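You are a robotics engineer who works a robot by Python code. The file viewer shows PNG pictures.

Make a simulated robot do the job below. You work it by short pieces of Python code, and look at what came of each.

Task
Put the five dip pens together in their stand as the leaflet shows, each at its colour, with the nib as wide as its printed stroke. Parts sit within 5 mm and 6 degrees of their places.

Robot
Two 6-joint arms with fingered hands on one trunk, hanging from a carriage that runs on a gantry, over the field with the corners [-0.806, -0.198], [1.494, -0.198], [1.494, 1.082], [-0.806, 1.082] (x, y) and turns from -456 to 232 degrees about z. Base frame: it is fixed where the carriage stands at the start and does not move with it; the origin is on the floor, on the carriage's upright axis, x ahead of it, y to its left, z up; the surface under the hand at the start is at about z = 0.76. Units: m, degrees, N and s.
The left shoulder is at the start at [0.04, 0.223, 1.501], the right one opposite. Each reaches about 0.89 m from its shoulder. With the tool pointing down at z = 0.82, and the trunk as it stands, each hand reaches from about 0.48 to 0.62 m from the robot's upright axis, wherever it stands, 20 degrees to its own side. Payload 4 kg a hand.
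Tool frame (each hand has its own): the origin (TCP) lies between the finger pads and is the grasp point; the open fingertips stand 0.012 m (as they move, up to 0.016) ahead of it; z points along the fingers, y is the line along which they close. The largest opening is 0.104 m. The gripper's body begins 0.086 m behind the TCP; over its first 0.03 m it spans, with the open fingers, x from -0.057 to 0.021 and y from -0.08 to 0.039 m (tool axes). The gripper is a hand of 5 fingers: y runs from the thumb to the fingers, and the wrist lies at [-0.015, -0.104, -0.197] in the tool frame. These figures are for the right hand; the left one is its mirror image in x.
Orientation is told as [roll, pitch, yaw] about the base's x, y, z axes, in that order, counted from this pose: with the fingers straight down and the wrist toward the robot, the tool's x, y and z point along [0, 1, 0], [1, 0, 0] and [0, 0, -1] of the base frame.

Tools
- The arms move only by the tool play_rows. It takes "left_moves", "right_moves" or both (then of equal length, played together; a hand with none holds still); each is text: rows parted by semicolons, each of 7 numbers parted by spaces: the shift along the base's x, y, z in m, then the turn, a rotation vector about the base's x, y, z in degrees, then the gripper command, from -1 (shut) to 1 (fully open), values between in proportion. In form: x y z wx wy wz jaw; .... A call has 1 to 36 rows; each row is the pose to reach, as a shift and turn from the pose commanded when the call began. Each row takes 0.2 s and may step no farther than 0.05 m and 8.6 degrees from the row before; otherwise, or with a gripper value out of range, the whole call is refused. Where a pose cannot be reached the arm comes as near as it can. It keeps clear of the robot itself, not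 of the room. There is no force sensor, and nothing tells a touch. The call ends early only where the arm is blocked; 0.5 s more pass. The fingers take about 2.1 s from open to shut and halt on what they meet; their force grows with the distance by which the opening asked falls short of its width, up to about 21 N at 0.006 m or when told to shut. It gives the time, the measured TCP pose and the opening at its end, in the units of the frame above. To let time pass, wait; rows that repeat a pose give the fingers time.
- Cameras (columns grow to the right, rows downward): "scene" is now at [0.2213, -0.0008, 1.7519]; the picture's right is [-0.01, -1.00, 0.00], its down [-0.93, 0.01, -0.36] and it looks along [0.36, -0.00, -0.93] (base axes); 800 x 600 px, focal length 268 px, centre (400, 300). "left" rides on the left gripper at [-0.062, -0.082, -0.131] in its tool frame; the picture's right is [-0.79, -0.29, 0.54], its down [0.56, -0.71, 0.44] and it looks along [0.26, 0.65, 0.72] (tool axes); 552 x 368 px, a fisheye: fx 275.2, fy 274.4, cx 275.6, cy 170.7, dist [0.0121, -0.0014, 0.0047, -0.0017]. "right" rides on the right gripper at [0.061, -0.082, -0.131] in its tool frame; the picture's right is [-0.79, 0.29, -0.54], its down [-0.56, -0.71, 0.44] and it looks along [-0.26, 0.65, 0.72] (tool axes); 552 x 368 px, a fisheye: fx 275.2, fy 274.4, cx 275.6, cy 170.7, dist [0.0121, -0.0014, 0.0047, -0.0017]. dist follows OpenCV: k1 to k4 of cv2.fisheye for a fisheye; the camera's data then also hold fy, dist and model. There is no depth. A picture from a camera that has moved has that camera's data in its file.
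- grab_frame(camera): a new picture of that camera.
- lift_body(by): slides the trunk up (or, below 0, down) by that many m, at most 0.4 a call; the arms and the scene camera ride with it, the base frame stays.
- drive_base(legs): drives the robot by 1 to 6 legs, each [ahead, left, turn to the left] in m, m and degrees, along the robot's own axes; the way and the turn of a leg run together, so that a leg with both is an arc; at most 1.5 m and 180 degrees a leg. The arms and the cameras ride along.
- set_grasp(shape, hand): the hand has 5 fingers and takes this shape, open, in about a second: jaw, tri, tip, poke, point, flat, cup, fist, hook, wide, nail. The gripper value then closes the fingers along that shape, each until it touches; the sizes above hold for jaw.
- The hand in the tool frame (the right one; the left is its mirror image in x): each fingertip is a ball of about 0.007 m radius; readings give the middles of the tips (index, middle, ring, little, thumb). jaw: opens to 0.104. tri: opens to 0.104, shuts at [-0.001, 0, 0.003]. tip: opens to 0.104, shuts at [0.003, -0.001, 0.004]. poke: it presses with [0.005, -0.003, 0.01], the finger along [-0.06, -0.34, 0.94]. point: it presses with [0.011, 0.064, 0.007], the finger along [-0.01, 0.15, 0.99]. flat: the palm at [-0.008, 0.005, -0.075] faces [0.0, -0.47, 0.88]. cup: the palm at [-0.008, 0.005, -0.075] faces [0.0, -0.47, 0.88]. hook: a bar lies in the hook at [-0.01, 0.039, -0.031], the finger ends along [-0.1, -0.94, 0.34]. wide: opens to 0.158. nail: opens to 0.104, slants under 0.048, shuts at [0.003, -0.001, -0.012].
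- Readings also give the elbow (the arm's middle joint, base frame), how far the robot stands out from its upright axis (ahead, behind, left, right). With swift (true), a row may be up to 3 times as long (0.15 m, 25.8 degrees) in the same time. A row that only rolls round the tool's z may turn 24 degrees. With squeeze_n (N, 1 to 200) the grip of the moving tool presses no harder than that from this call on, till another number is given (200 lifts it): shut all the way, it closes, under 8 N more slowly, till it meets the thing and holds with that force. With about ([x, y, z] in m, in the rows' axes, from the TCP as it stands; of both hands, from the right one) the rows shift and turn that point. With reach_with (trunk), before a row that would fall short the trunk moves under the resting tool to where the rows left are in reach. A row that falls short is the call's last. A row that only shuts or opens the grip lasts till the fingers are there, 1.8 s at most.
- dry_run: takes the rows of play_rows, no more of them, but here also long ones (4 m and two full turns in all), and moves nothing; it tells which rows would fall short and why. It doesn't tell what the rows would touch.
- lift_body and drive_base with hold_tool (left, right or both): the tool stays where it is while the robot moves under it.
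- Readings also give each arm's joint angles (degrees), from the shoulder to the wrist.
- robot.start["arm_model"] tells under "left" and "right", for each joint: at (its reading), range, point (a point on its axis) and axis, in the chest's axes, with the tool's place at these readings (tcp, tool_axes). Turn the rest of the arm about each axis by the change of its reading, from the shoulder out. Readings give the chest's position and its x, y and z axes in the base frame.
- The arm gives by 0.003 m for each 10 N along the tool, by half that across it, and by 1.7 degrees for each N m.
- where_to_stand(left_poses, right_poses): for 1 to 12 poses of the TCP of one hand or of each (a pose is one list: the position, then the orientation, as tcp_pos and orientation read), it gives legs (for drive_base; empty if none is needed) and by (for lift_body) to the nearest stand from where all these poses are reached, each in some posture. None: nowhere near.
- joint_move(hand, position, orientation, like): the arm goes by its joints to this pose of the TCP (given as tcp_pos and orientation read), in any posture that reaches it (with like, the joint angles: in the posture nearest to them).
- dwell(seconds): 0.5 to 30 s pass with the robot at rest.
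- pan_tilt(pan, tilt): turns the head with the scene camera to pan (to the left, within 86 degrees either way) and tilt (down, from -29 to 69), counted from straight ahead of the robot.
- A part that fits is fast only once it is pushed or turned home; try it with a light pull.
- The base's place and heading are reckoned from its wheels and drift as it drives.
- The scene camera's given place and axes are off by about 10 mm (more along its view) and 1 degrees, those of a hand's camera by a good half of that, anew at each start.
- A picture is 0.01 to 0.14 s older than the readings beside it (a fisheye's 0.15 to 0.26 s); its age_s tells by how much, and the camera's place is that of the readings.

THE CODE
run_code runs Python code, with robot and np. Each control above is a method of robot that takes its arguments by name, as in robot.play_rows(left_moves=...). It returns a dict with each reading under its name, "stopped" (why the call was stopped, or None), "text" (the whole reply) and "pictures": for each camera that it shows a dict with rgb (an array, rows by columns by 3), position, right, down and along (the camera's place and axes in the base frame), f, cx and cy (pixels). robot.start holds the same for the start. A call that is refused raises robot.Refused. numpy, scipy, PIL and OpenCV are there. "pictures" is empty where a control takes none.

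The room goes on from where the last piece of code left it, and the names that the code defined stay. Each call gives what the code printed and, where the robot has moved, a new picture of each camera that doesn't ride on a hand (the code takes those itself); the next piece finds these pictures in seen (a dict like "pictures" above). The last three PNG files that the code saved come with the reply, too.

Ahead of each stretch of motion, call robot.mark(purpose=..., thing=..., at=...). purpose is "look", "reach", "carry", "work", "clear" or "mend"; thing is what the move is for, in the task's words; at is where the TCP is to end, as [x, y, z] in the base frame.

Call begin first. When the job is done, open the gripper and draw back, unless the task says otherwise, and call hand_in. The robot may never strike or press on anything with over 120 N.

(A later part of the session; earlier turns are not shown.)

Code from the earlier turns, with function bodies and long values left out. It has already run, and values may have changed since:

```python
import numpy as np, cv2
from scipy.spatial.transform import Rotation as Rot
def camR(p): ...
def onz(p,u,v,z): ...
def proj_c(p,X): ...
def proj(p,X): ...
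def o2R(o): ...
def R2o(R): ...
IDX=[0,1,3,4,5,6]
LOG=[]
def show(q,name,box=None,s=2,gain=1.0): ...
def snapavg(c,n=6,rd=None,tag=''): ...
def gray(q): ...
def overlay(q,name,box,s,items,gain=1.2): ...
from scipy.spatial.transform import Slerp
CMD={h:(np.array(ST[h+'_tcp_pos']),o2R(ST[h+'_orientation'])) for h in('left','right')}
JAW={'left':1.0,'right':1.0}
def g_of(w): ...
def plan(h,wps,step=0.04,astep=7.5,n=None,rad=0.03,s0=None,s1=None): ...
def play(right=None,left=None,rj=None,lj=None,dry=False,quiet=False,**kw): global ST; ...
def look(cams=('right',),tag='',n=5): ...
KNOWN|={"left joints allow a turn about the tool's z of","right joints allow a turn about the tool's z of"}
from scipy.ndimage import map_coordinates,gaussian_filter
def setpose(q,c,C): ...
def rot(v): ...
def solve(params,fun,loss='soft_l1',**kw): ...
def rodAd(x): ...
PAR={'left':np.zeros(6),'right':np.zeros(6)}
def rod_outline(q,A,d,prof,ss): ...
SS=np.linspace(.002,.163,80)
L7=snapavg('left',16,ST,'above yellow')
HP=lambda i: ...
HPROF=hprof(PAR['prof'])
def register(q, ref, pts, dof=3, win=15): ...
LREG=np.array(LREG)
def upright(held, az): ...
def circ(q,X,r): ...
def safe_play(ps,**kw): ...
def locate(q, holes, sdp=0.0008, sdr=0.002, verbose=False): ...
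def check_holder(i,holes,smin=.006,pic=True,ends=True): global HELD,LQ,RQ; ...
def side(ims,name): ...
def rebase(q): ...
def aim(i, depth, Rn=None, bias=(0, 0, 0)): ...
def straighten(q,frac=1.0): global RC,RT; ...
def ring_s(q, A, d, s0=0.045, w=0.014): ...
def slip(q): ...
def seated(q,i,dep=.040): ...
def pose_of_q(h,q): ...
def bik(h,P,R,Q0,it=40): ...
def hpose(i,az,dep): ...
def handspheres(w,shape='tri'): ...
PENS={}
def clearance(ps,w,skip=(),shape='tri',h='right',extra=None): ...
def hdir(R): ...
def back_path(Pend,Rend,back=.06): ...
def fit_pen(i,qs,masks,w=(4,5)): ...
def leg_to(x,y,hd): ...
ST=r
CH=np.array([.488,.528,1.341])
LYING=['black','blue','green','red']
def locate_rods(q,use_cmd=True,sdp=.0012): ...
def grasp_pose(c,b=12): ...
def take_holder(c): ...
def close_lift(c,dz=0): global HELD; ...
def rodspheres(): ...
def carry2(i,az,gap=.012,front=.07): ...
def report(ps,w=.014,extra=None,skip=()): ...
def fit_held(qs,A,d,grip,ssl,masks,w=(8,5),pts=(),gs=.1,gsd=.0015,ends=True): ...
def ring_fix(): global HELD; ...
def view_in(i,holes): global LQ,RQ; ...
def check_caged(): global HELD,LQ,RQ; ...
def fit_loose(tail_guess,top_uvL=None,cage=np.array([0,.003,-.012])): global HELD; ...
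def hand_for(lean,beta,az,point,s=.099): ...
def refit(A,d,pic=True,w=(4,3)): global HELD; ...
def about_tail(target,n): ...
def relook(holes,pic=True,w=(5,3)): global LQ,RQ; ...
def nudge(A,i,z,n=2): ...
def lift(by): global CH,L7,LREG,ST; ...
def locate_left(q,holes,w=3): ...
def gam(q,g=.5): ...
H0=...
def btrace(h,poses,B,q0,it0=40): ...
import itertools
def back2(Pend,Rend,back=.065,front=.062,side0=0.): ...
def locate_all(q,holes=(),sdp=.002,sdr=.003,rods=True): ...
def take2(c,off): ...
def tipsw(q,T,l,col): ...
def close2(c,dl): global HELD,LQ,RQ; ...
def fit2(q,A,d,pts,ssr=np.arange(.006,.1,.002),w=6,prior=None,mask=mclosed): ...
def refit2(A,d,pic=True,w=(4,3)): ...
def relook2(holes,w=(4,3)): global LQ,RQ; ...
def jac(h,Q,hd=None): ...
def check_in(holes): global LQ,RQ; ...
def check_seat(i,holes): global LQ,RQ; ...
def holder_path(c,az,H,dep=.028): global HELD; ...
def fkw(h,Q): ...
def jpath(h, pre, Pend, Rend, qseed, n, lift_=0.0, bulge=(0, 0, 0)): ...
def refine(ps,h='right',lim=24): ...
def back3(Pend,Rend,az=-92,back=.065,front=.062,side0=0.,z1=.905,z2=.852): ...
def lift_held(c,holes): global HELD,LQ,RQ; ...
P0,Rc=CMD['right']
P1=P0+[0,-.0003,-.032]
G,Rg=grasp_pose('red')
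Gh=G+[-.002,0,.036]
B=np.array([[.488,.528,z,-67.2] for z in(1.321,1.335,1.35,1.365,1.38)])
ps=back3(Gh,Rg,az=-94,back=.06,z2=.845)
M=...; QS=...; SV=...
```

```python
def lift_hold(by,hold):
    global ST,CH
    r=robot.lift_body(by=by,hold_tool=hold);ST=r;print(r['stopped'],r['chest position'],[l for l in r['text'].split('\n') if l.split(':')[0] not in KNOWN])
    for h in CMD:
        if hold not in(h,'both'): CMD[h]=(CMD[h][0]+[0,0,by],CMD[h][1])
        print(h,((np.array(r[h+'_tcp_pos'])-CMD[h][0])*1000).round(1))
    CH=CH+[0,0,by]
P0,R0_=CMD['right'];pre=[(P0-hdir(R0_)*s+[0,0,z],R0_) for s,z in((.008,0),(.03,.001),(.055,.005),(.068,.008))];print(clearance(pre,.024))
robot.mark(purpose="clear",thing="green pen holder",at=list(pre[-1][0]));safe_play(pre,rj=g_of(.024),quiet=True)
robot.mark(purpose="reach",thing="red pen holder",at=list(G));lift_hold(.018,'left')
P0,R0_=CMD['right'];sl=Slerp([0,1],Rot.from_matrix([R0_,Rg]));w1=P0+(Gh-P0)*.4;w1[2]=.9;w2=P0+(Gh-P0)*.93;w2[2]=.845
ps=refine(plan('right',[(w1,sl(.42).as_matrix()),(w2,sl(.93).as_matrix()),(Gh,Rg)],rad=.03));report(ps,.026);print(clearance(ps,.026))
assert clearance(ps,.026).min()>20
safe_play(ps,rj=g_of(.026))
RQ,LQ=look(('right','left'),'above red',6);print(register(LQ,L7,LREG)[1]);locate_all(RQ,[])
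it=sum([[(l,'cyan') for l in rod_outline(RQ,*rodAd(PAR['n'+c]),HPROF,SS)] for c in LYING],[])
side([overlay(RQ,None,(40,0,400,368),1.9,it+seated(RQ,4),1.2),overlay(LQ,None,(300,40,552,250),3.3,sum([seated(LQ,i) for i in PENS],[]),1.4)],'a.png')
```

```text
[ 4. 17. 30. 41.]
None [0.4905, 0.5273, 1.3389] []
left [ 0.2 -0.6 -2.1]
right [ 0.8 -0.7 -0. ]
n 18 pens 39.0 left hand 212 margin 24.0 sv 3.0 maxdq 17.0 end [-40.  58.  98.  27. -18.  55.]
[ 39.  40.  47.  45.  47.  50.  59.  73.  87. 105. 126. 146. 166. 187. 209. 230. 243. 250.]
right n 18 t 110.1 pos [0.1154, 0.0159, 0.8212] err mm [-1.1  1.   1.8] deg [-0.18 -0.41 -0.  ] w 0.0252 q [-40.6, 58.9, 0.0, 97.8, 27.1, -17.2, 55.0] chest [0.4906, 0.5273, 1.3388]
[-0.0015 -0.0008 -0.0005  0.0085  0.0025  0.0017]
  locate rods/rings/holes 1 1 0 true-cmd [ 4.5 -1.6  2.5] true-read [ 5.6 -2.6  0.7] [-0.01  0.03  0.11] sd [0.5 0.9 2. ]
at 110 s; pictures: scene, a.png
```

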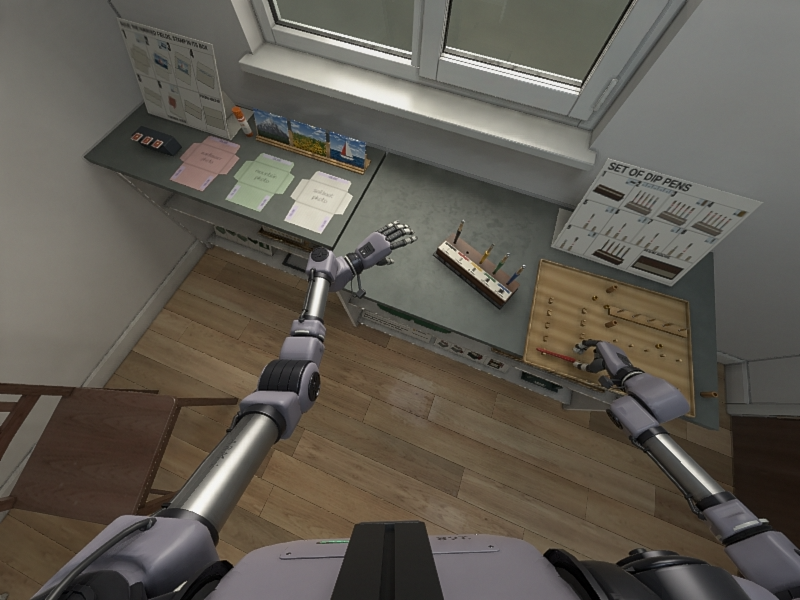

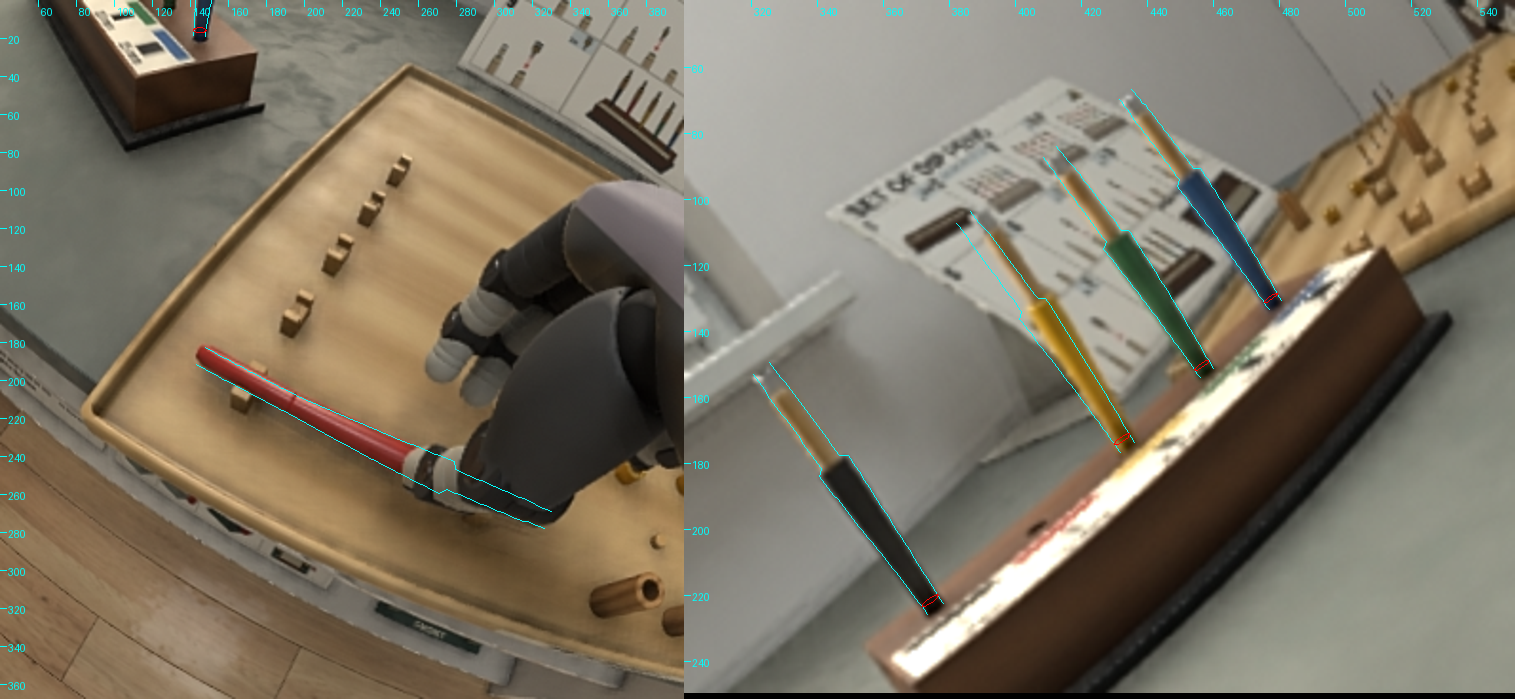

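```python
qg=[x for x in LOG if x['tag']=='at green' and x['cam']=='right'][0]
q,l,err=take2('red',np.array([.003,0,.0015]))
side([overlay(x,None,(130,80,330,270),3.5,[],1.3) for x in(qg,q)],'c.png')
# match the repeating cradles and the holder between the two views
pts2=np.array([[168,183],[179,166],[198,139],[207,126],[224,104],[145,157],[199,185]],np.float32)
nz=lambda g:np.clip((np.log(g+10)-gaussian_filter(np.log(g+10),6))*110+128,0,255).astype(np.uint8)
p1,st_,er=cv2.calcOpticalFlowPyrLK(nz(gray(qg)),nz(gray(q)),pts2[:,None],None,winSize=(15,15),maxLevel=1,criteria=(3,40,.001));print((p1[:,0]-pts2).round(1))
X=np.array([onz(qg,u,v,z) for (u,v),z in zip(pts2,[.776,.778,.776,.778,.776,.781,.784])])
f=lambda P:np.r_[((proj_c(qg,(X-qg['position']-P['x'][:3])@(camR(qg)@rot(P['x'][3:])))-p1[:,0])[:5]/.2).ravel(),P['x'][:3]/.004,P['x'][3:]/.003]
P_,sd,s=solve({'x':np.zeros(6)},f);print('red view - green view mm',(P_['x'][:3]*1000).round(1),(sd['x'][:3]*1000).round(1),np.degrees(P_['x'][3:]).round(2))
```

```text
right n 5 t 111.6 pos [0.1153, 0.0145, 0.7821] err mm [-0.2 -0.4  0.2] deg [-0.18 -0.31 -0.1 ] w 0.0252 q [-32.4, 49.9, 0.0, 92.5, 37.7, -20.9, 34.9] chest [0.4905, 0.5272, 1.3388]
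  locate rods/rings/holes 1 1 0 true-cmd [2.2 0.4 0.1] true-read [ 2.4  0.8 -0.1] [ 0. -0.  0.] sd [0.4 0.9 1.6]
  at grasp, err mm [-0.8  0.4 -1.4] [[0.0073, 0.0205, 0.0044], [-0.0098, 0.0196, 0.0038], [-0.0266, -0.0082, -0.0561], [-0.0419, -0.0086, -0.0615], [0.0002, -0.0214, 0.0027]]
[[-2.7 -3.1]
 [-2.4 -3.5]
 [-2.1 -3.6]
 [-2.  -3.5]
 [-1.5 -3.8]
 [-3.3 -3.6]
 [-2.4 -3.5]]
red view - green view mm [-1.6 -0.9 -3.4] [0.6 0.4 0.9] [-0.14  0.06  0.11]
at 112 s; pictures: scene, a.png, c.png
```

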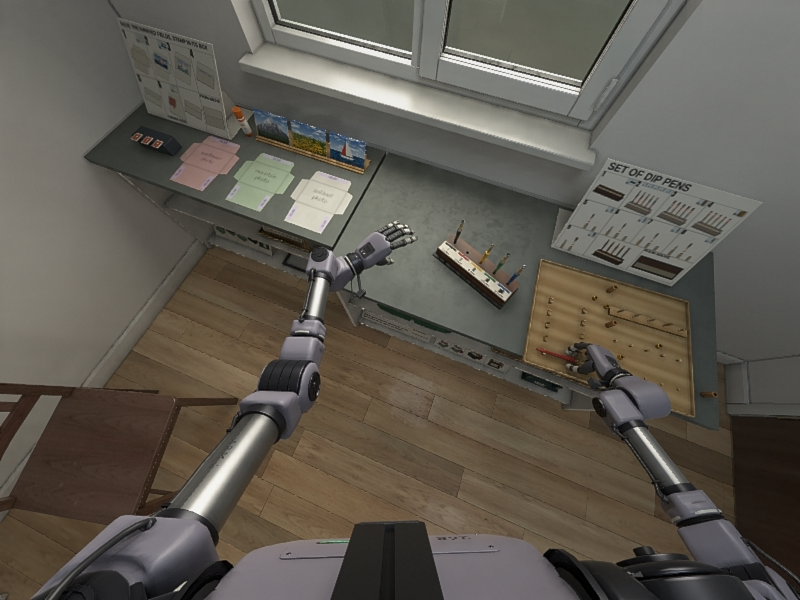

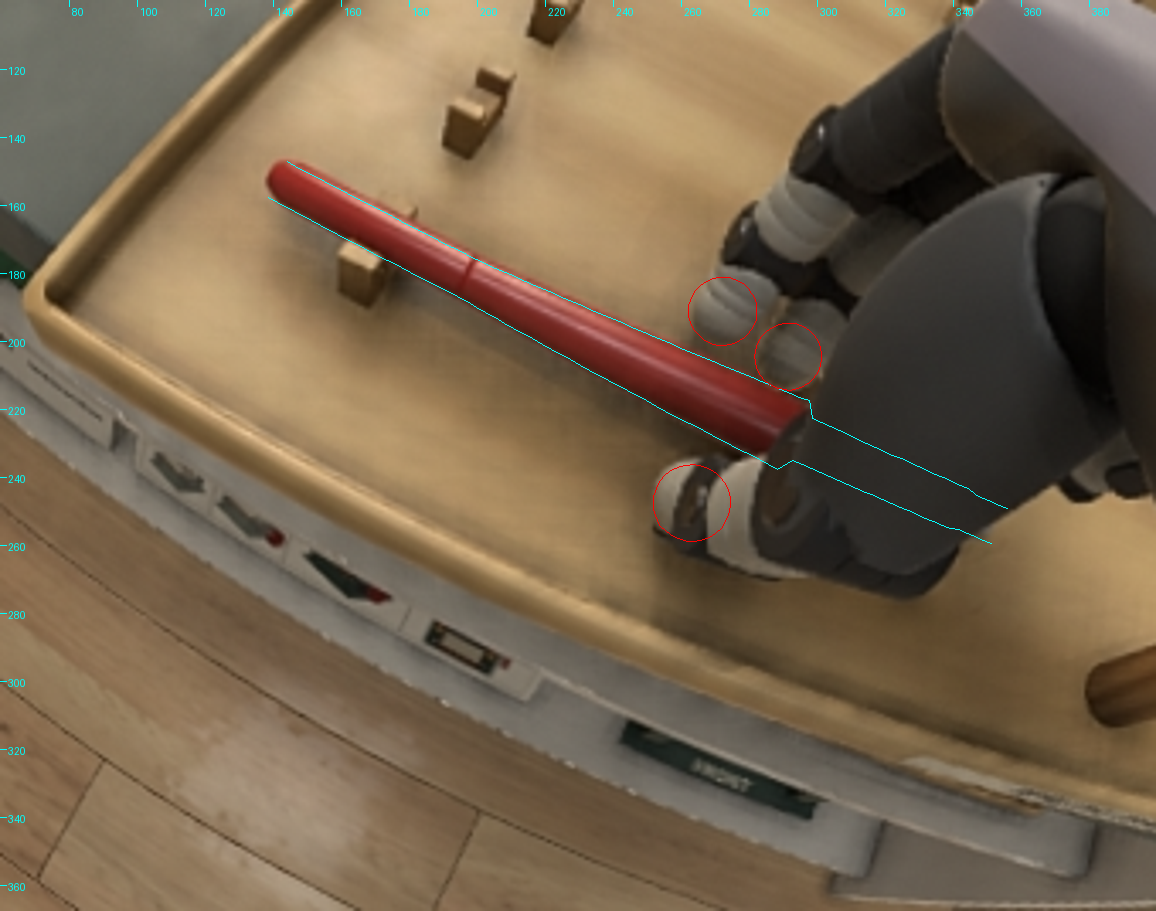

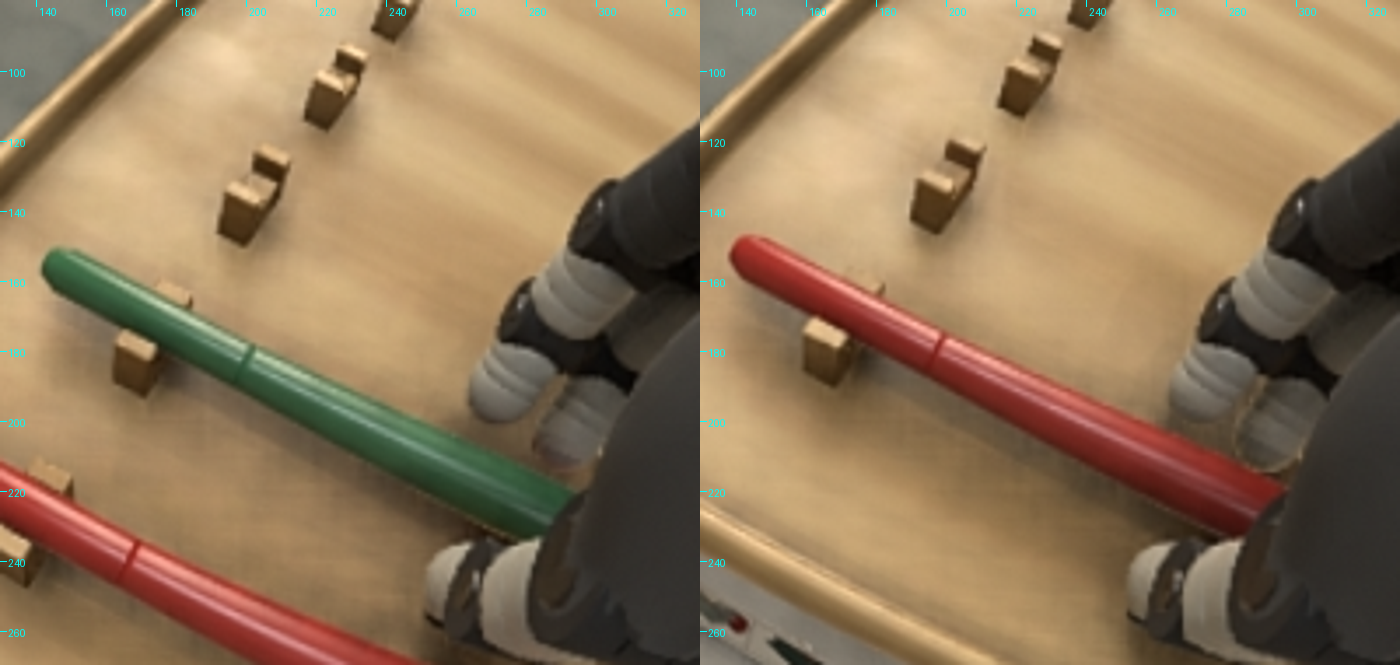

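```python
def relview(qa,qb,pts2,zs,win=15):
    p1,st_,er=cv2.calcOpticalFlowPyrLK(nz(gray(qa)),nz(gray(qb)),pts2[:,None],None,winSize=(win,win),maxLevel=1,criteria=(3,40,.001))
    X=np.array([onz(qa,u,v,z) for (u,v),z in zip(pts2,zs)])
    f=lambda P:np.r_[((proj_c(qa,(X-qa['position']-P['x'][:3])@(camR(qa)@rot(P['x'][3:])))-p1[:,0])/.2).ravel(),P['x'][:3]/.004,P['x'][3:]/.003]
    P_,sd,s=solve({'x':np.zeros(6)},f);print((P_['x'][:3]*1000).round(1),(sd['x'][:3]*1000).round(1),np.degrees(P_['x'][3:]).round(2),(p1[:,0]-pts2).round(1).tolist());return P_['x']
qc=[x for x in LOG if x['tag']=='closed green' and x['cam']=='right'][0]
pp=np.array([[168,183],[198,139],[207,126],[224,104],[133,239],[168,241],[275,292],[332,313],[106,207],[392,272]],np.float32)
relview(qg,qc,pp,[.776,.776,.778,.776,.776,.784,.784,.784,.781,.775])
```

```text
[ 1.1 -0.6 -5.6] [0.3 0.2 0.2] [-0.    0.12  0.01] [[1.0, -2.9000000953674316], [1.399999976158142, -3.5999999046325684], [1.600000023841858, -3.5999999046325684], [1.7000000476837158, -3.700000047683716], [-0.20000000298023224, -1.399999976158142], [0.8999999761581421, -1.399999976158142], [4.599999904632568, 0.0], [5.599999904632568, 0.30000001192092896], [-1.2000000476837158, -2.4000000953674316], [5.0, -0.8999999761581421]]
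at 112 s; pictures: none, as the robot has not moved
```

```python
g0=robot.grab_frame(camera='right');print({k:v for k,v in g0['pictures']['right'].items() if k!='rgb'},g0['text'],g0['taken'])
r=robot.dwell(seconds=0.5);ST=r;print(r['clock'],r['right_tcp_pos'],r['right_joint angles'])
q2,=look(('right',),'at red',5)
relview(q,q2,np.array([[166,180],[196,135],[205,122],[222,100],[142,153],[197,181],[75,187],[392,302]],np.float32),[.776,.776,.778,.776,.781,.784,.775,.77])
```

```text
{'position': array([0.1436, 0.0993, 0.9223]), 'right': array([-0.8697, -0.3336,  0.3637]), 'down': array([-0.4893,  0.6802, -0.5459]), 'along': array([-0.0653, -0.6526, -0.7548]), 'f': 275.2, 'cx': 275.6, 'cy': 170.7, 'fy': 274.4, 'dist': array([ 0.0121, -0.0014,  0.0047, -0.0017]), 'model': 'fisheye', 'age_s': 0.22} taken 
112.1 [0.1155, 0.0146, 0.782] [-32.4, 49.9, 0.0, 92.5, 37.6, -21.0, 35.0]
[ 0.2 -0.3 -0.6] [0.4 0.3 0.2] [ 0.02 -0.01  0.09] [[0.0, 0.10000000149011612], [0.10000000149011612, -0.0], [0.20000000298023224, -0.0], [0.10000000149011612, -0.20000000298023224], [-0.10000000149011612, 0.0], [0.20000000298023224, 0.10000000149011612], [-0.30000001192092896, 0.30000001192092896], [0.8999999761581421, 0.0]]
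at 112 s; pictures: scene
```

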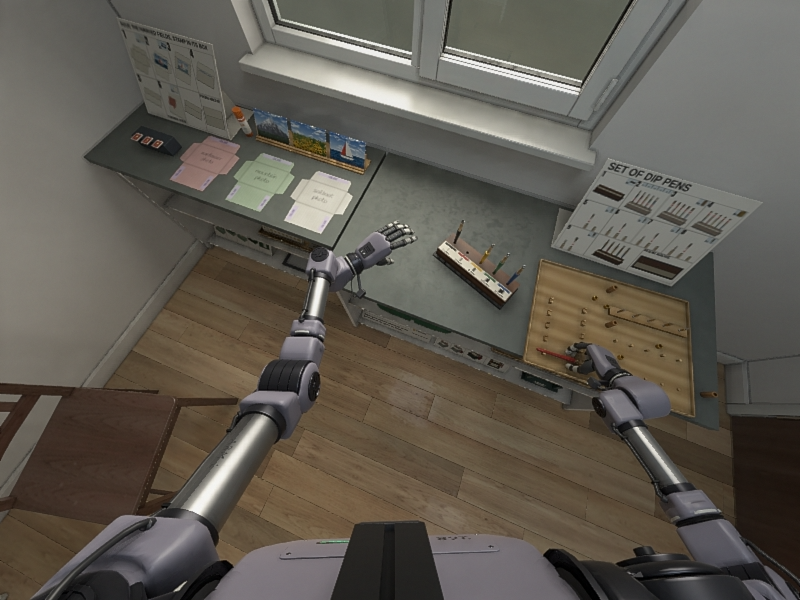

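```python
def look(cams=('right',),tag='',n=5,wait=True):
    global ST
    if wait and not ST.get('settled'): ST=robot.dwell(seconds=0.5);ST['settled']=True
    out=[]
    for c in cams:
        q=snapavg(c,n if c!='scene' else 2,ST,tag)
        if c!='scene': q['cmd']=CMD[c]
        out.append(q)
    return out
P0,Rg=CMD['right'];P0=P0+[.001,0,-.0008]
play([(P0,Rg)]*2,rj=[JAW['right'],-1],squeeze_n=8);print((np.array(ST['right_fingertips'])[[0,1,4]]*1000).round(1).tolist())
assert ST['right_gripper_width']>.007
lift_held('red',[])
for az in(-88,-90,-92,-94):
    ps=carry2(1,az,gap=.008);Pe,Re=ps[-1];print(az,R2o(Re).round(0),clearance(ps,.009,extra=rodspheres()),clearance([(Pe-[0,0,.04],Re)],.022),end=' ');report(ps+[(Pe-[0,0,.04],Re)],.009,extra=rodspheres())
```

```text
right n 2 t 113.7 pos [0.1165, 0.0156, 0.7811] err mm [0.  0.7 0. ] deg [-0.18 -0.31 -0.1 ] w 0.0082 q [-32.2, 49.6, 0.0, 92.5, 37.5, -21.1, 34.9] chest [0.4906, 0.5272, 1.3388]
[[7.4, 12.3, 3.9], [-10.2, 11.1, 4.1], [-0.2, -12.6, 3.1]]
  locate rods/rings/holes 0 0 0 true-cmd [ 0.6 -0.2  0.9] true-read [-1.2  0.7 -0.6] [0. 0. 0.] sd [2. 2. 2.]
width 0.0081 edges 74 [ 0.0112 -0.0844  0.0004 -0.0017 -0.001 ] held (array([ 0.0944, -0.0007,  0.0308]), array([-0.9529,  0.0111, -0.3027])) beta 17.6 [[7.4, 12.3, 3.9], [-9.6, 10.1, 4.9], [-1.1, -10.6, 3.7]]
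-88 [-72.  -1.   2.] [204. 189. 172. 160. 144. 121. 100.  82.  67.  50.  41.  42.  43.  42.  45.  38.  25.  16.  11.] [6.] n 20 pens 10.0 left hand 117 margin 15.0 sv 3.1 maxdq 14.0 end [  18.    4.   73.   55.  -23. -132.]
-90 [-72.  -1.  -0.] [204. 189. 172. 160. 143. 121.  99.  81.  66.  50.  41.  43.  43.  43.  45.  39.  26.  18.  13.] [7.] n 20 pens 11.0 left hand 114 margin 12.0 sv 3.2 maxdq 14.0 end [  17.    3.   73.   51.  -21. -129.]
-92 [-72.  -1.  -2.] [204. 189. 172. 159. 143. 120.  99.  81.  65.  49.  41.  44.  43.  44.  46.  41.  27.  19.  14.] [8.] n 20 pens 13.0 left hand 112 margin 10.0 sv 3.2 maxdq 14.0 end [  17.    2.   73.   46.  -20. -125.]
-94 [-72.  -1.  -4.] [204. 189. 171. 159. 142. 120.  98.  80.  64.  48.  41.  45.  44.  46.  46.  42.  28.  21.  15.] [9.] n 20 pens 14.0 left hand 108 margin 7.0 sv 3.2 maxdq 13.0 end [  17.    0.   72.   41.  -17. -121.]
at 115 s; pictures: scene, a.png
```

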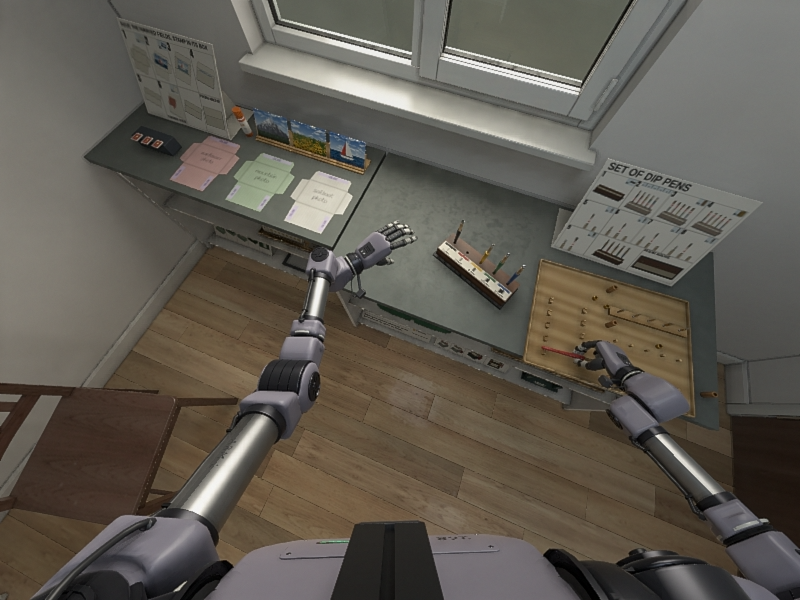

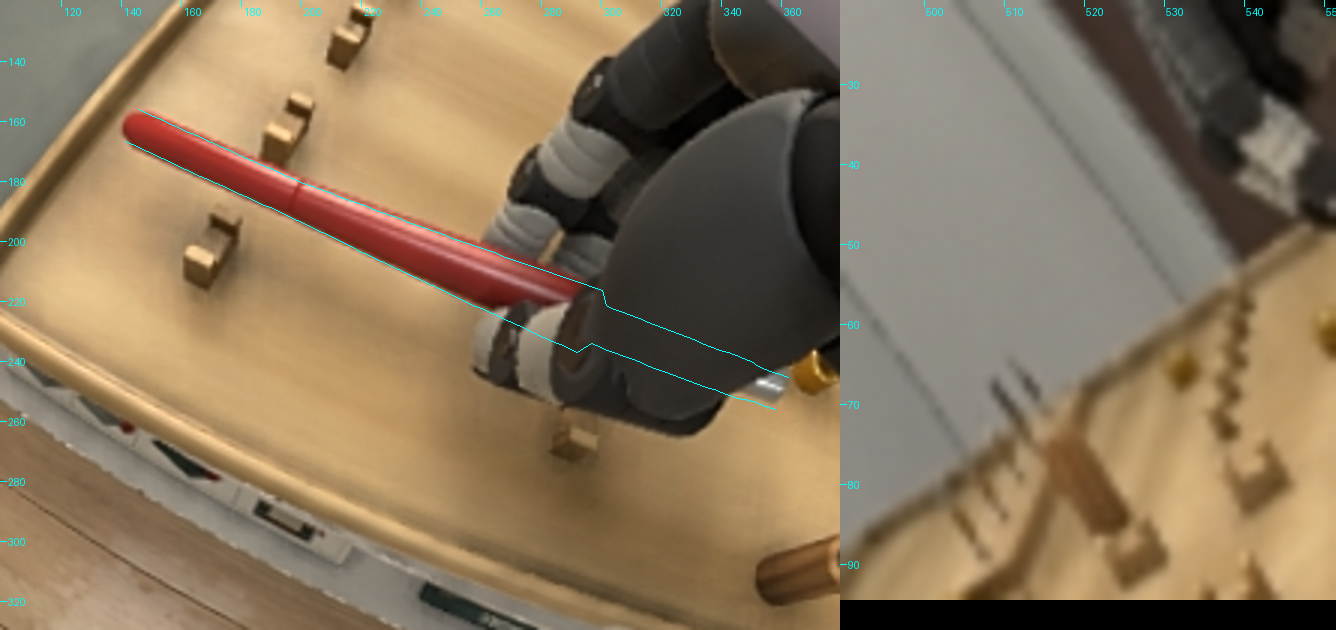

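```python
ps=carry2(1,-92,gap=.009)
robot.mark(purpose="carry",thing="red pen holder",at=list(ps[-1][0]));safe_play(ps);TH=1
A,d=relook2([1],w=(7,5));print((np.array(ST['right_fingertips'])[[0,1,4]]*1000).round(1).tolist())
```

```text
right n 19 t 119.5 pos [0.5137, -0.214, 0.9171] err mm [ 0.5 -3.3  2.4] deg [-0.02 -0.06 -0.1 ] w 0.0001 q [16.7, 0.8, 0.0, 80.0, 34.4, -24.5, -113.1] chest [0.4906, 0.5272, 1.3388]
  locate rods/rings/holes 0 0 1 true-cmd [-2.  -2.   1.2] true-read [-2.3  0.9 -1.1] [-0.01  0.02  0.  ] sd [0.8 1.3 0.8]
  tail-hole [  6.3 -14.    4.8] lean [-4.8  3.4] at fingers s 0.103 [ 0.  -0.3  6.4] beta 20.8 side -4.2 fit 0.85 ring -0.06
[[6.3, 5.0, 3.8], [-10.0, 2.4, 2.4], [0.9, -4.2, 2.1]]
at 121 s; pictures: scene, a.png
```

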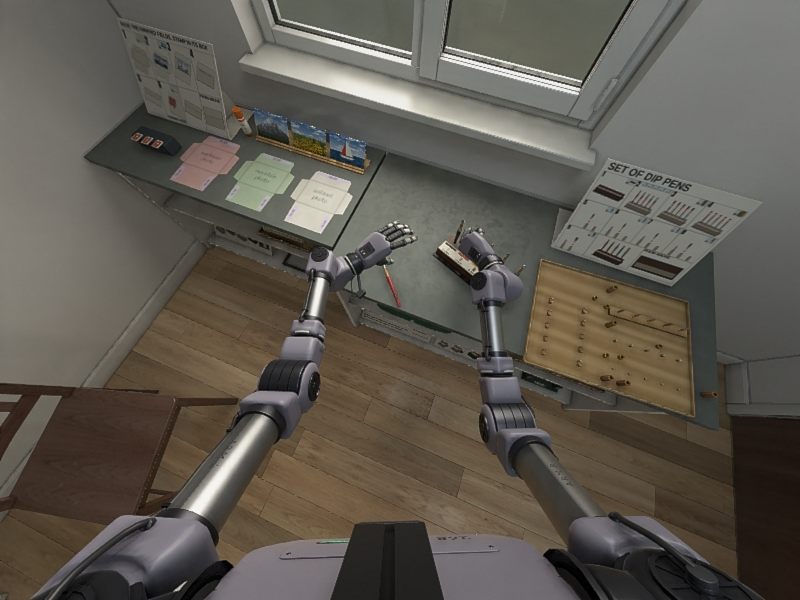

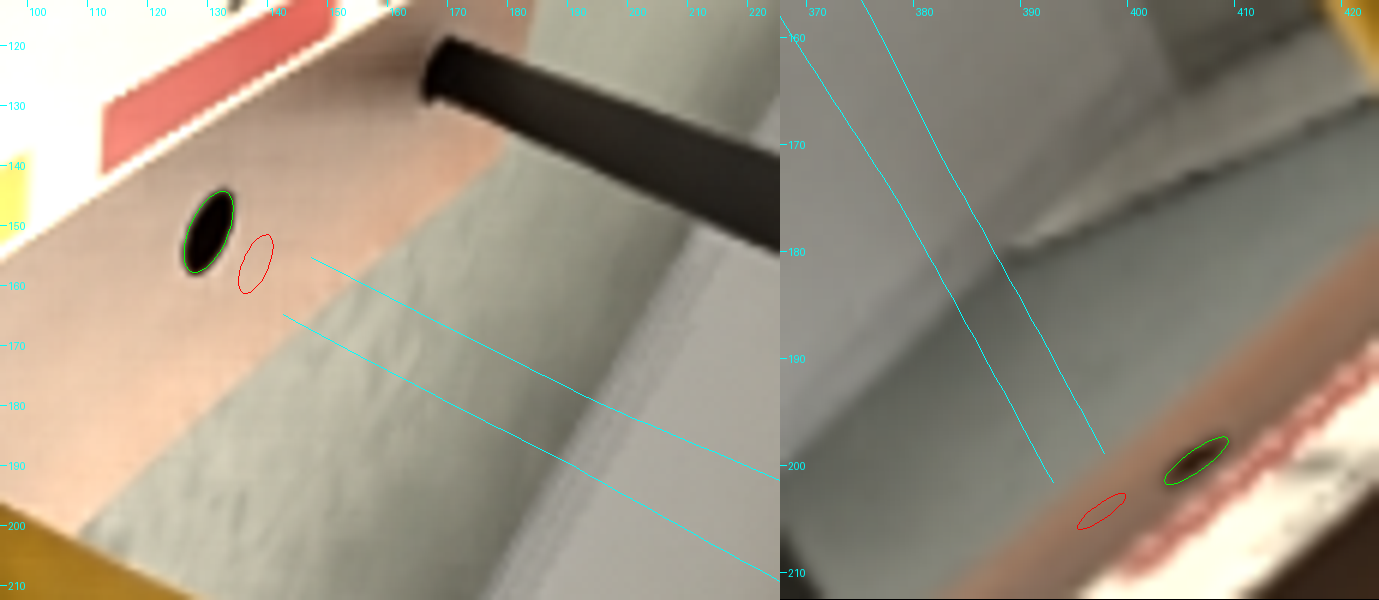

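```python
s1=robot.grab_frame(camera='scene')['pictures']['scene']
SQ,LQ,RQ=look(('scene','left','right'),'dropped red',4,wait=False)
side([overlay(seen['scene'],None,(330,200,540,350),3.6,[],1.2),overlay(SQ,None,(330,200,540,350),3.6,[],1.2)],'a.png')
show(LQ,'b.png',s=2,gain=1.2);show(RQ,'c.png',s=1.6,gain=1.2)
```

```text
at 121 s; pictures: a.png, b.png, c.png
```

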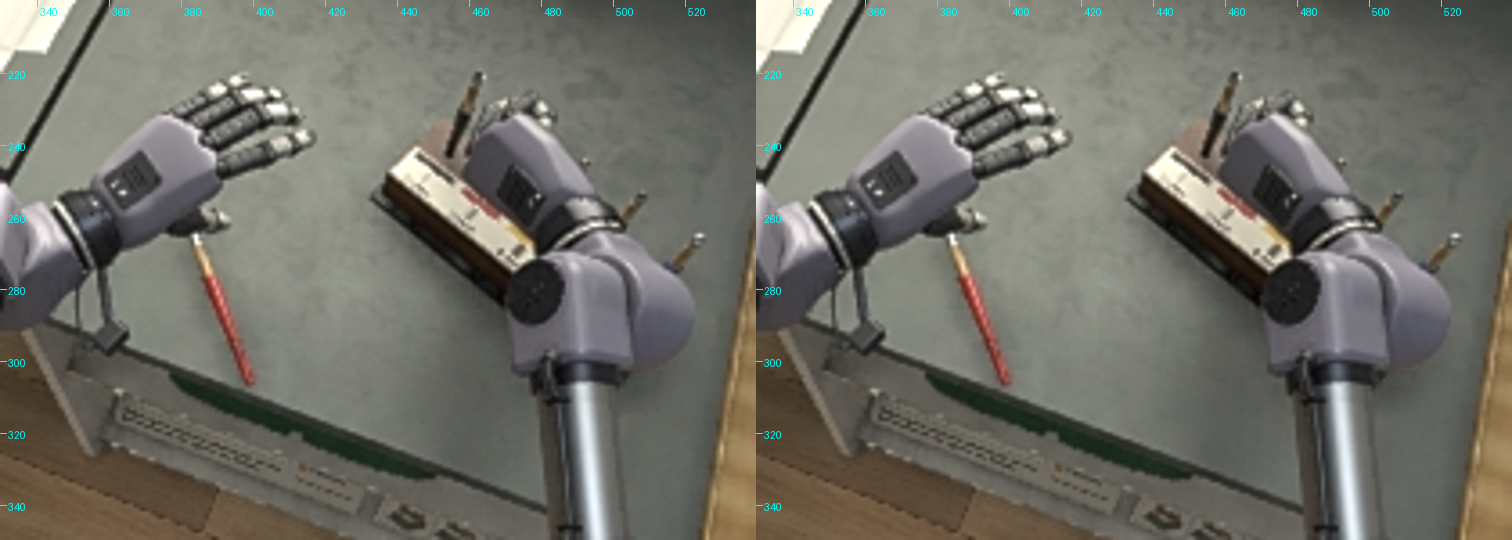

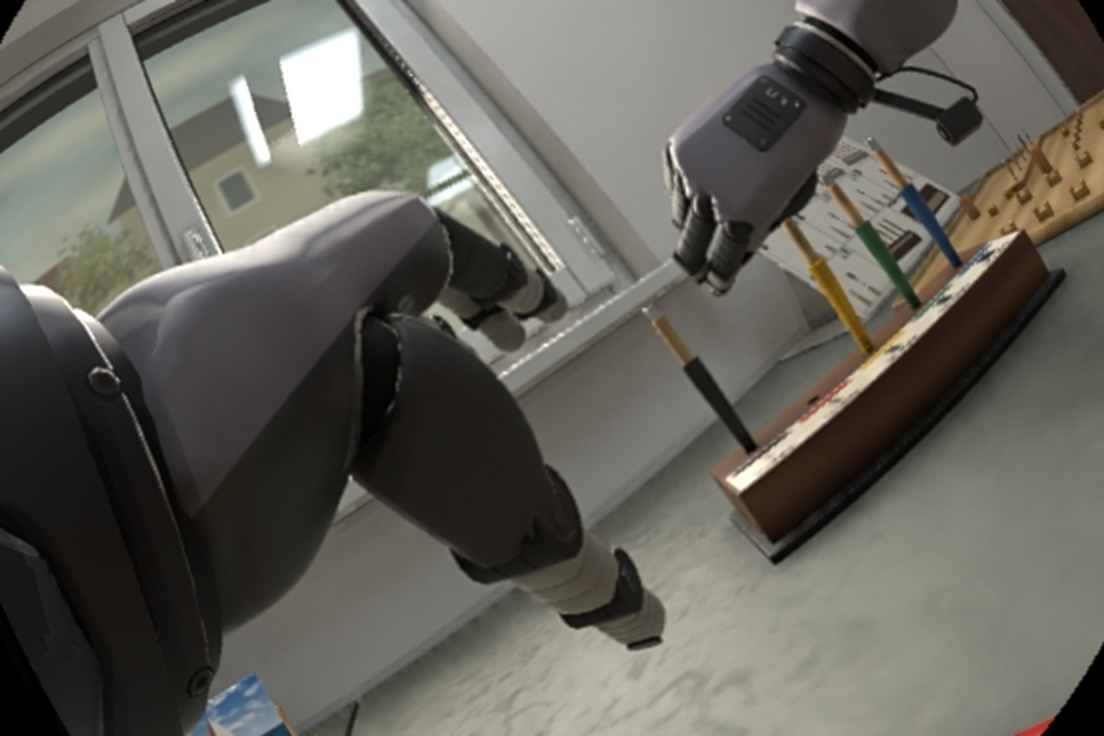

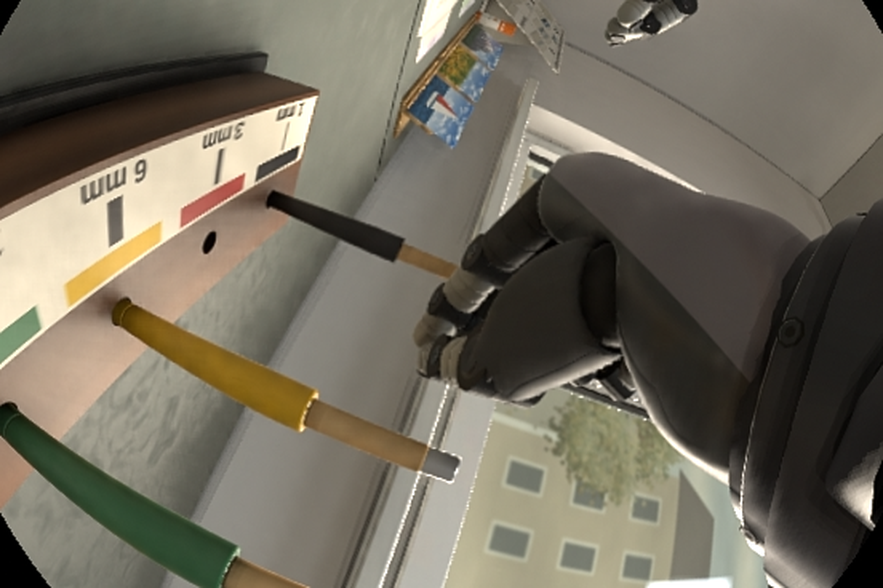

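```python
print([k for k in PAR]);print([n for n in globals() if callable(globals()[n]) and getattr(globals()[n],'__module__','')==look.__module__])
overlay(SQ,'a.png',(360,220,540,325),8,[(proj(SQ,HP(i)),'lime') for i in range(5)],1.3)
for u,v,z in((398.7,305.5,.766),(386,276.5,.769),(383.3,264.5,.771)): print(onz(SQ,u,v,z))
print([onz(SQ,u,v,.762).round(3) for u,v in((376,302),(430,323))])
```

```text
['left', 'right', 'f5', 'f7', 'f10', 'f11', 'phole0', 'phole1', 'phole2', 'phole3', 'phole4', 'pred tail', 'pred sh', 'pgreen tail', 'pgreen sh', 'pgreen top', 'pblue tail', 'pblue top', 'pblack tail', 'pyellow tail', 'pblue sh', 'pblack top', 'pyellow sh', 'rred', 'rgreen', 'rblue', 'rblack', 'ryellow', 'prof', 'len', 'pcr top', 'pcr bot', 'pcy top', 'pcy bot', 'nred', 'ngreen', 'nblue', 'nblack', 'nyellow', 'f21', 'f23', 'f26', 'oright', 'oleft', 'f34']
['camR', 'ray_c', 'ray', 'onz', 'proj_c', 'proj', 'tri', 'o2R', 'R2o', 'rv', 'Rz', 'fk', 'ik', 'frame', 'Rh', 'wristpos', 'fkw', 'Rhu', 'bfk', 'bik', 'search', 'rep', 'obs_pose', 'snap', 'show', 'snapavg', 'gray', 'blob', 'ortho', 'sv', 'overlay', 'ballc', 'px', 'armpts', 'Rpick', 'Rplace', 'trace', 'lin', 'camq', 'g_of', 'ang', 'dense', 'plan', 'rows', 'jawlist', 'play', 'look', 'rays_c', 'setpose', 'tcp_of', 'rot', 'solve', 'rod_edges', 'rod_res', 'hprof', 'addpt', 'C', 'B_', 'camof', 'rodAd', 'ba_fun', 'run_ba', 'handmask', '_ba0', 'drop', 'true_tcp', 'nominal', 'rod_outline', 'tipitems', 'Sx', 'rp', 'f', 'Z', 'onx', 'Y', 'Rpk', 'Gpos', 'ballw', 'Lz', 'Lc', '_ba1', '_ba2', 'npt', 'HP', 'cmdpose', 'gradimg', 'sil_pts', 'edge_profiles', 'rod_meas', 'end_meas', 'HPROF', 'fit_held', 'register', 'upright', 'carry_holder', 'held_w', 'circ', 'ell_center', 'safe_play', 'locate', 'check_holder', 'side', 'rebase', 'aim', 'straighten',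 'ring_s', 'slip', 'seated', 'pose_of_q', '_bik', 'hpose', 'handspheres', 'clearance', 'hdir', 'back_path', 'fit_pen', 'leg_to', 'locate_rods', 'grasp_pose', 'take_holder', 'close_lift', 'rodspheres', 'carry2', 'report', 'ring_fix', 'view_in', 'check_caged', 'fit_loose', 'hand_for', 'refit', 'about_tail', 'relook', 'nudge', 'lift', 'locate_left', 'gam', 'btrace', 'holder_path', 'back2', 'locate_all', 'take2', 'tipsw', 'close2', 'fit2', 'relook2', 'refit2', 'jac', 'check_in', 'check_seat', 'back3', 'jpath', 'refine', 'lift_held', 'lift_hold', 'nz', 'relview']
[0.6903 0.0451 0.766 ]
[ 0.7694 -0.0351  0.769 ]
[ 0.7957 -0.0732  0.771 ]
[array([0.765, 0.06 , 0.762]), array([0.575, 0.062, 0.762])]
at 121 s; pictures: a.png
```

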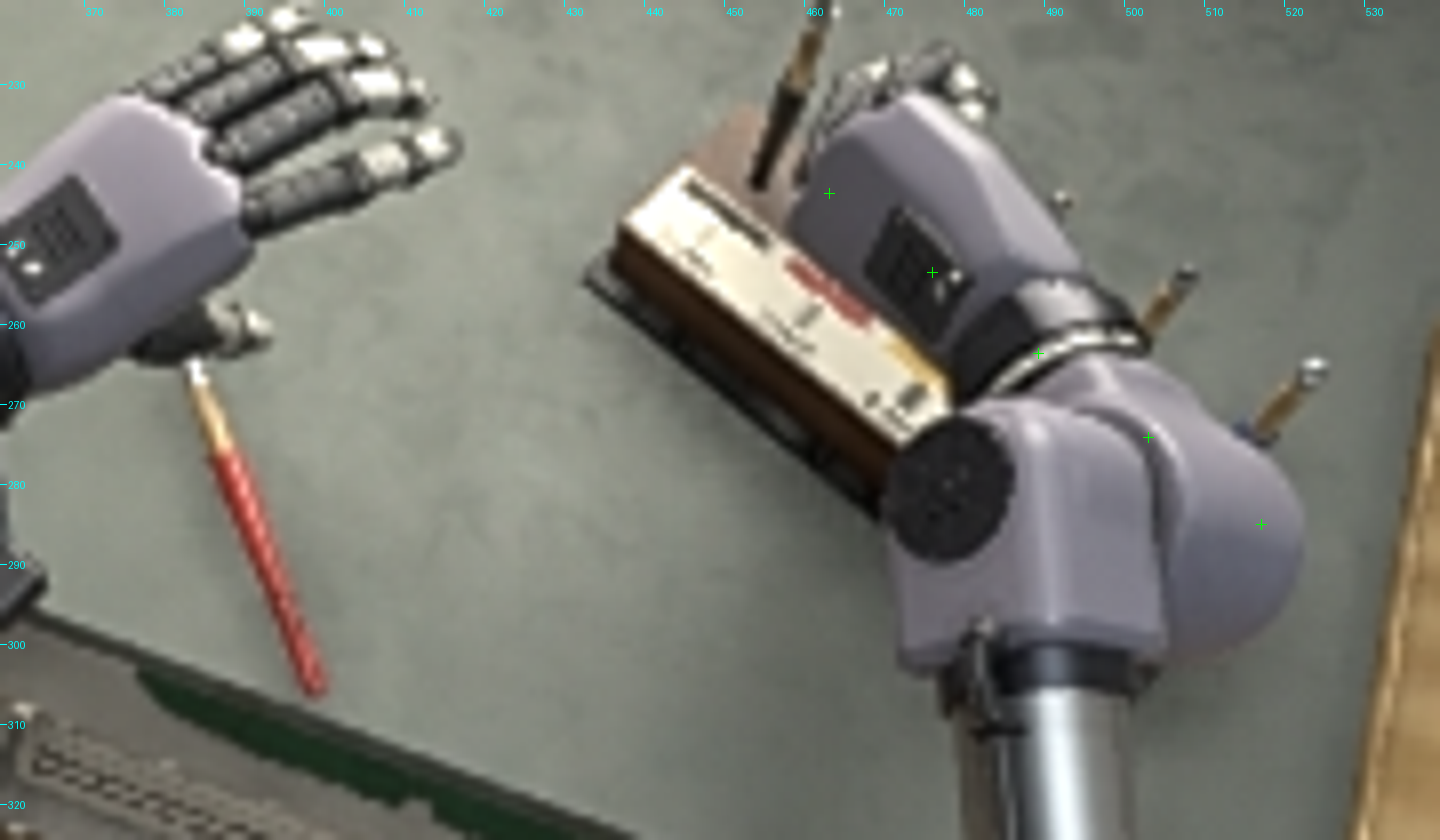

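```python
def scene_fix(q,pts):
    c0,C0=np.array(q['position']),camR(q);X=np.array([p[0] for p in pts]);uv=np.array([p[1] for p in pts])
    f=lambda P:np.r_[((proj_c(q,(X-c0-P['x'][:3])@(C0@rot(P['x'][3:])))-uv)/.4).ravel(),P['x'][:3]/.01,P['x'][3:]/.017]
    P,sd,s=solve({'x':np.zeros(6)},f);x=P['x'];q=dict(q);setpose(q,c0+x[:3],C0@rot(x[3:]));print(x.round(4),(s.fun[:-6]*.4).round(1));return q,x
top=lambda i:HP(i)+[0,0,.122]
SQ2,xs=scene_fix(SQ,[(HP(0),(454.5,243)),(top(0),(464,220.5)),(top(2)+[-.003,.006,0],(492.3,244.5)),(top(3),(507.5,253.5)),(top(4),(523.5,265.5))])
a,b,c_=[onz(SQ2,u,v,z) for u,v,z in((398.7,305.5,.766),(386,276.5,.769),(383.3,264.5,.771))];print(a,b,c_,np.linalg.norm(b-a),np.linalg.norm(c_-a))
print([onz(SQ2,u,v,.762).round(3) for u,v in((376,302),(430,323))])
dR=(c_-a)/np.linalg.norm(c_-a);AR=b-.116*dR;azr=np.degrees(np.arctan2(dR[1],dR[0]));print(AR,dR,azr)
register(LQ,L7,LREG);overlay(LQ,'a.png',(470,320,552,368),10,[(l,'cyan') for l in rod_outline(LQ,AR,dR,HPROF,SS)],1.3)
GR=AR+.095*dR;GR[2]=.7745
HT=(np.array([.095,0,.0086]),np.array([-.9995,0,-.03]))
def path_for(h,az):
    s=1 if h=='right' else -1;Rg=o2R([0,0,azr+90*s]);H=(HT[0]*[s,1,1],HT[1]*[s,1,1]);Re=upright(H,az);Pe=HP(1)+[0,0,.008]-Re@H[0]
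    sv_=CMD[h];CMD[h]=(GR,Rg);w3=Pe-hdir(Re)*.07+[0,0,.012];sl=Slerp([0,1],Rot.from_matrix([Rg,Re]))
    ps=plan(h,[(GR+[0,0,.05],Rg),((GR+w3)/2*[1,1,0]+[0,0,.9],sl(.5).as_matrix()),(w3,Re),(Pe,Re),(Pe-[0,0,.035],Re)],rad=.02);CMD[h]=sv_;return [(GR,Rg)]+ps
bases=np.array(list(itertools.product(np.arange(.3,1.1,.07),np.arange(.2,.65,.07),[1.26,1.34,1.42],np.arange(-170,-20,15.))));print(len(bases));RES={}
for h,azs in(('right',(-92,-112,-130)),('left',(-95,-112,-130))):
    for az in azs:
        pp=path_for(h,az);best=None
        for sd in([20,20,70,20,-30,60],[20,20,70,90,-60,90],[20,20,70,-60,40,150],[20,20,70,120,-60,-60]):
            sd=np.array(sd,float)
            M,SV,QS=btrace(h,pp[::2]+[pp[-1]],bases,sd if h=='right' else sd*[1,1,1,1,1,-1]);sc=np.minimum(M.min(0)/12,SV.min(0)/3)
            rec=np.c_[sc,M.min(0),SV.min(0),QS[0],QS[-1]];best=rec if best is None else np.where((sc>best[:,0])[:,None],rec,best)
        RES[h,az]=best;print(h,az)
        for j in np.argsort(-best[:,0])[:4]: print('  ',bases[j].round(2),best[j,1:].round(0))
```

```text
[-0.0069  0.0102  0.0111  0.0001  0.0246 -0.001 ] [ 0.1 -0.1 -0.9  0.   0.5 -0.3  0.1  0.3 -0.1  0.1]
[0.6647 0.0433 0.766 ] [ 0.7441 -0.0382  0.769 ] [ 0.7703 -0.0769  0.771 ] 0.11383379434755106 0.16006169192370837
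[array([0.74 , 0.059, 0.762]), array([0.548, 0.06 , 0.762])]
[0.6676 0.0489 0.7654] [ 0.6597 -0.7508  0.0312] -48.694972943436575
2520
right -92
   [  0.86   0.27   1.42 -80.  ] [  18.    5.   -5.   11.   74. -138.   92.   50.  -13.   23.   52.  -22.   60.  -55.]
   [  0.79   0.34   1.42 -80.  ] [  17.    6.    9.    4.   59. -146.   90.   51.   -3.   16.   49.  -29.   54.  -54.]
   [  0.79   0.41   1.42 -65.  ] [  25.    4.   10.   17.   53. -129.   85.   54.   -6.   24.   45.   -9.   54.  -60.]
   [  0.86   0.34   1.42 -80.  ] [  17.    4.    7.   11.   60. -139.   92.   47.    1.   22.   37.  -27.   64.  -53.]
right -112
   [  0.44   0.55   1.26 -35.  ] [ 18.   5.  34.  15.  62.  49. -92. -81.  -5.  27.  77. -82. -36.  28.]
   [  0.51   0.62   1.26 -35.  ] [ 18.   5.  38.  25.  51.  56. -92. -90.  -6.  40.  67. -86. -32.  46.]
   [  0.51   0.55   1.26 -35.  ] [ 18.   5.  23.  23.  77.  58. -93. -77. -16.  37.  81. -79. -39.  36.]
   [  0.51   0.48   1.34 -35.  ] [ 24.   4.  14.  15.  78.  51. -86. -80. -18.  26.  75. -99. -43.  49.]
right -130
   [  0.58   0.55   1.34 -35.  ] [ 27.   6.  15.  27.  70.  63. -85. -88.  -8.  29.  62. -85. -50.  44.]
   [  0.51   0.55   1.34 -35.  ] [ 26.   6.  26.  19.  58.  54. -84. -90.   1.  23.  57. -89. -50.  39.]
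   [  0.51   0.48   1.34 -35.  ] [ 23.   6.  14.  15.  78.  51. -86. -80.  -8.  18.  69. -89. -55.  34.]
   [  0.51   0.48   1.42 -35.  ] [  23.    5.   21.   13.   54.   51.  -75.  -94.    0.   16.   45. -104.  -56.   54.]
left -95
   [   0.93    0.41    1.34 -170.  ] [  24.    5.  -36.   16.  111.  -16.  -47.   52.    2.   20.   59. -108.  -36.   49.]
   [   1.      0.41    1.34 -170.  ] [  20.    5.  -23.   12.  105.  -15.  -53.   45.   15.   17.   44. -117.  -36.   53.]
   [   0.93    0.48    1.34 -170.  ] [  26.    5.  -36.   30.  105.   -8.  -43.   60.    7.   27.   49. -114.  -33.   62.]
   [   0.93    0.41    1.42 -170.  ] [  17.    4.  -30.   12.   92.  -23.  -34.   56.   12.   18.   32. -131.  -44.   73.]
left -112
   [   0.93    0.41    1.34 -170.  ] [  24.    4.  -36.   16.  111.  -16.  -47.   52.   -4.   30.   64. -131.  -26.   78.]
   [   0.86    0.41    1.42 -170.  ] [  18.    4.  -40.   15.   93.  -30.  -28.   68.   -6.   29.   50. -146.  -39.   94.]
   [   0.93    0.48    1.34 -170.  ] [  20.    4.  -36.   30.  105.   -8.  -43.   60.    2.   36.   53. -144.  -26.   96.]
   [   0.86    0.34    1.42 -170.  ] [  18.    4.  -41.    4.   96.  -39.  -28.   65.  -11.   22.   59. -141.  -38.   83.]
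left -130
   [   0.86    0.34    1.34 -170.  ] [  15.    4.  -48.    4.  116.  -28.  -40.   52.  -23.   39.   80. -147.  -30.   99.]
   [   0.86    0.41    1.34 -170.  ] [  11.    4.  -48.   21.  112.  -22.  -39.   65.  -19.   45.   70. -153.  -33.  112.]
   [   0.93    0.41    1.26 -170.  ] [   9.    3.  -40.   24.  127.  -11.  -60.   55.  -14.   50.   80. -144.  -20.  106.]
   [   0.93    0.41    1.26 -155.  ] [  10.    2.  -20.    2.  122.   -9.  -66.   19.    5.   22.   91.   81.  -14. -147.]
at 121 s; pictures: a.png
```

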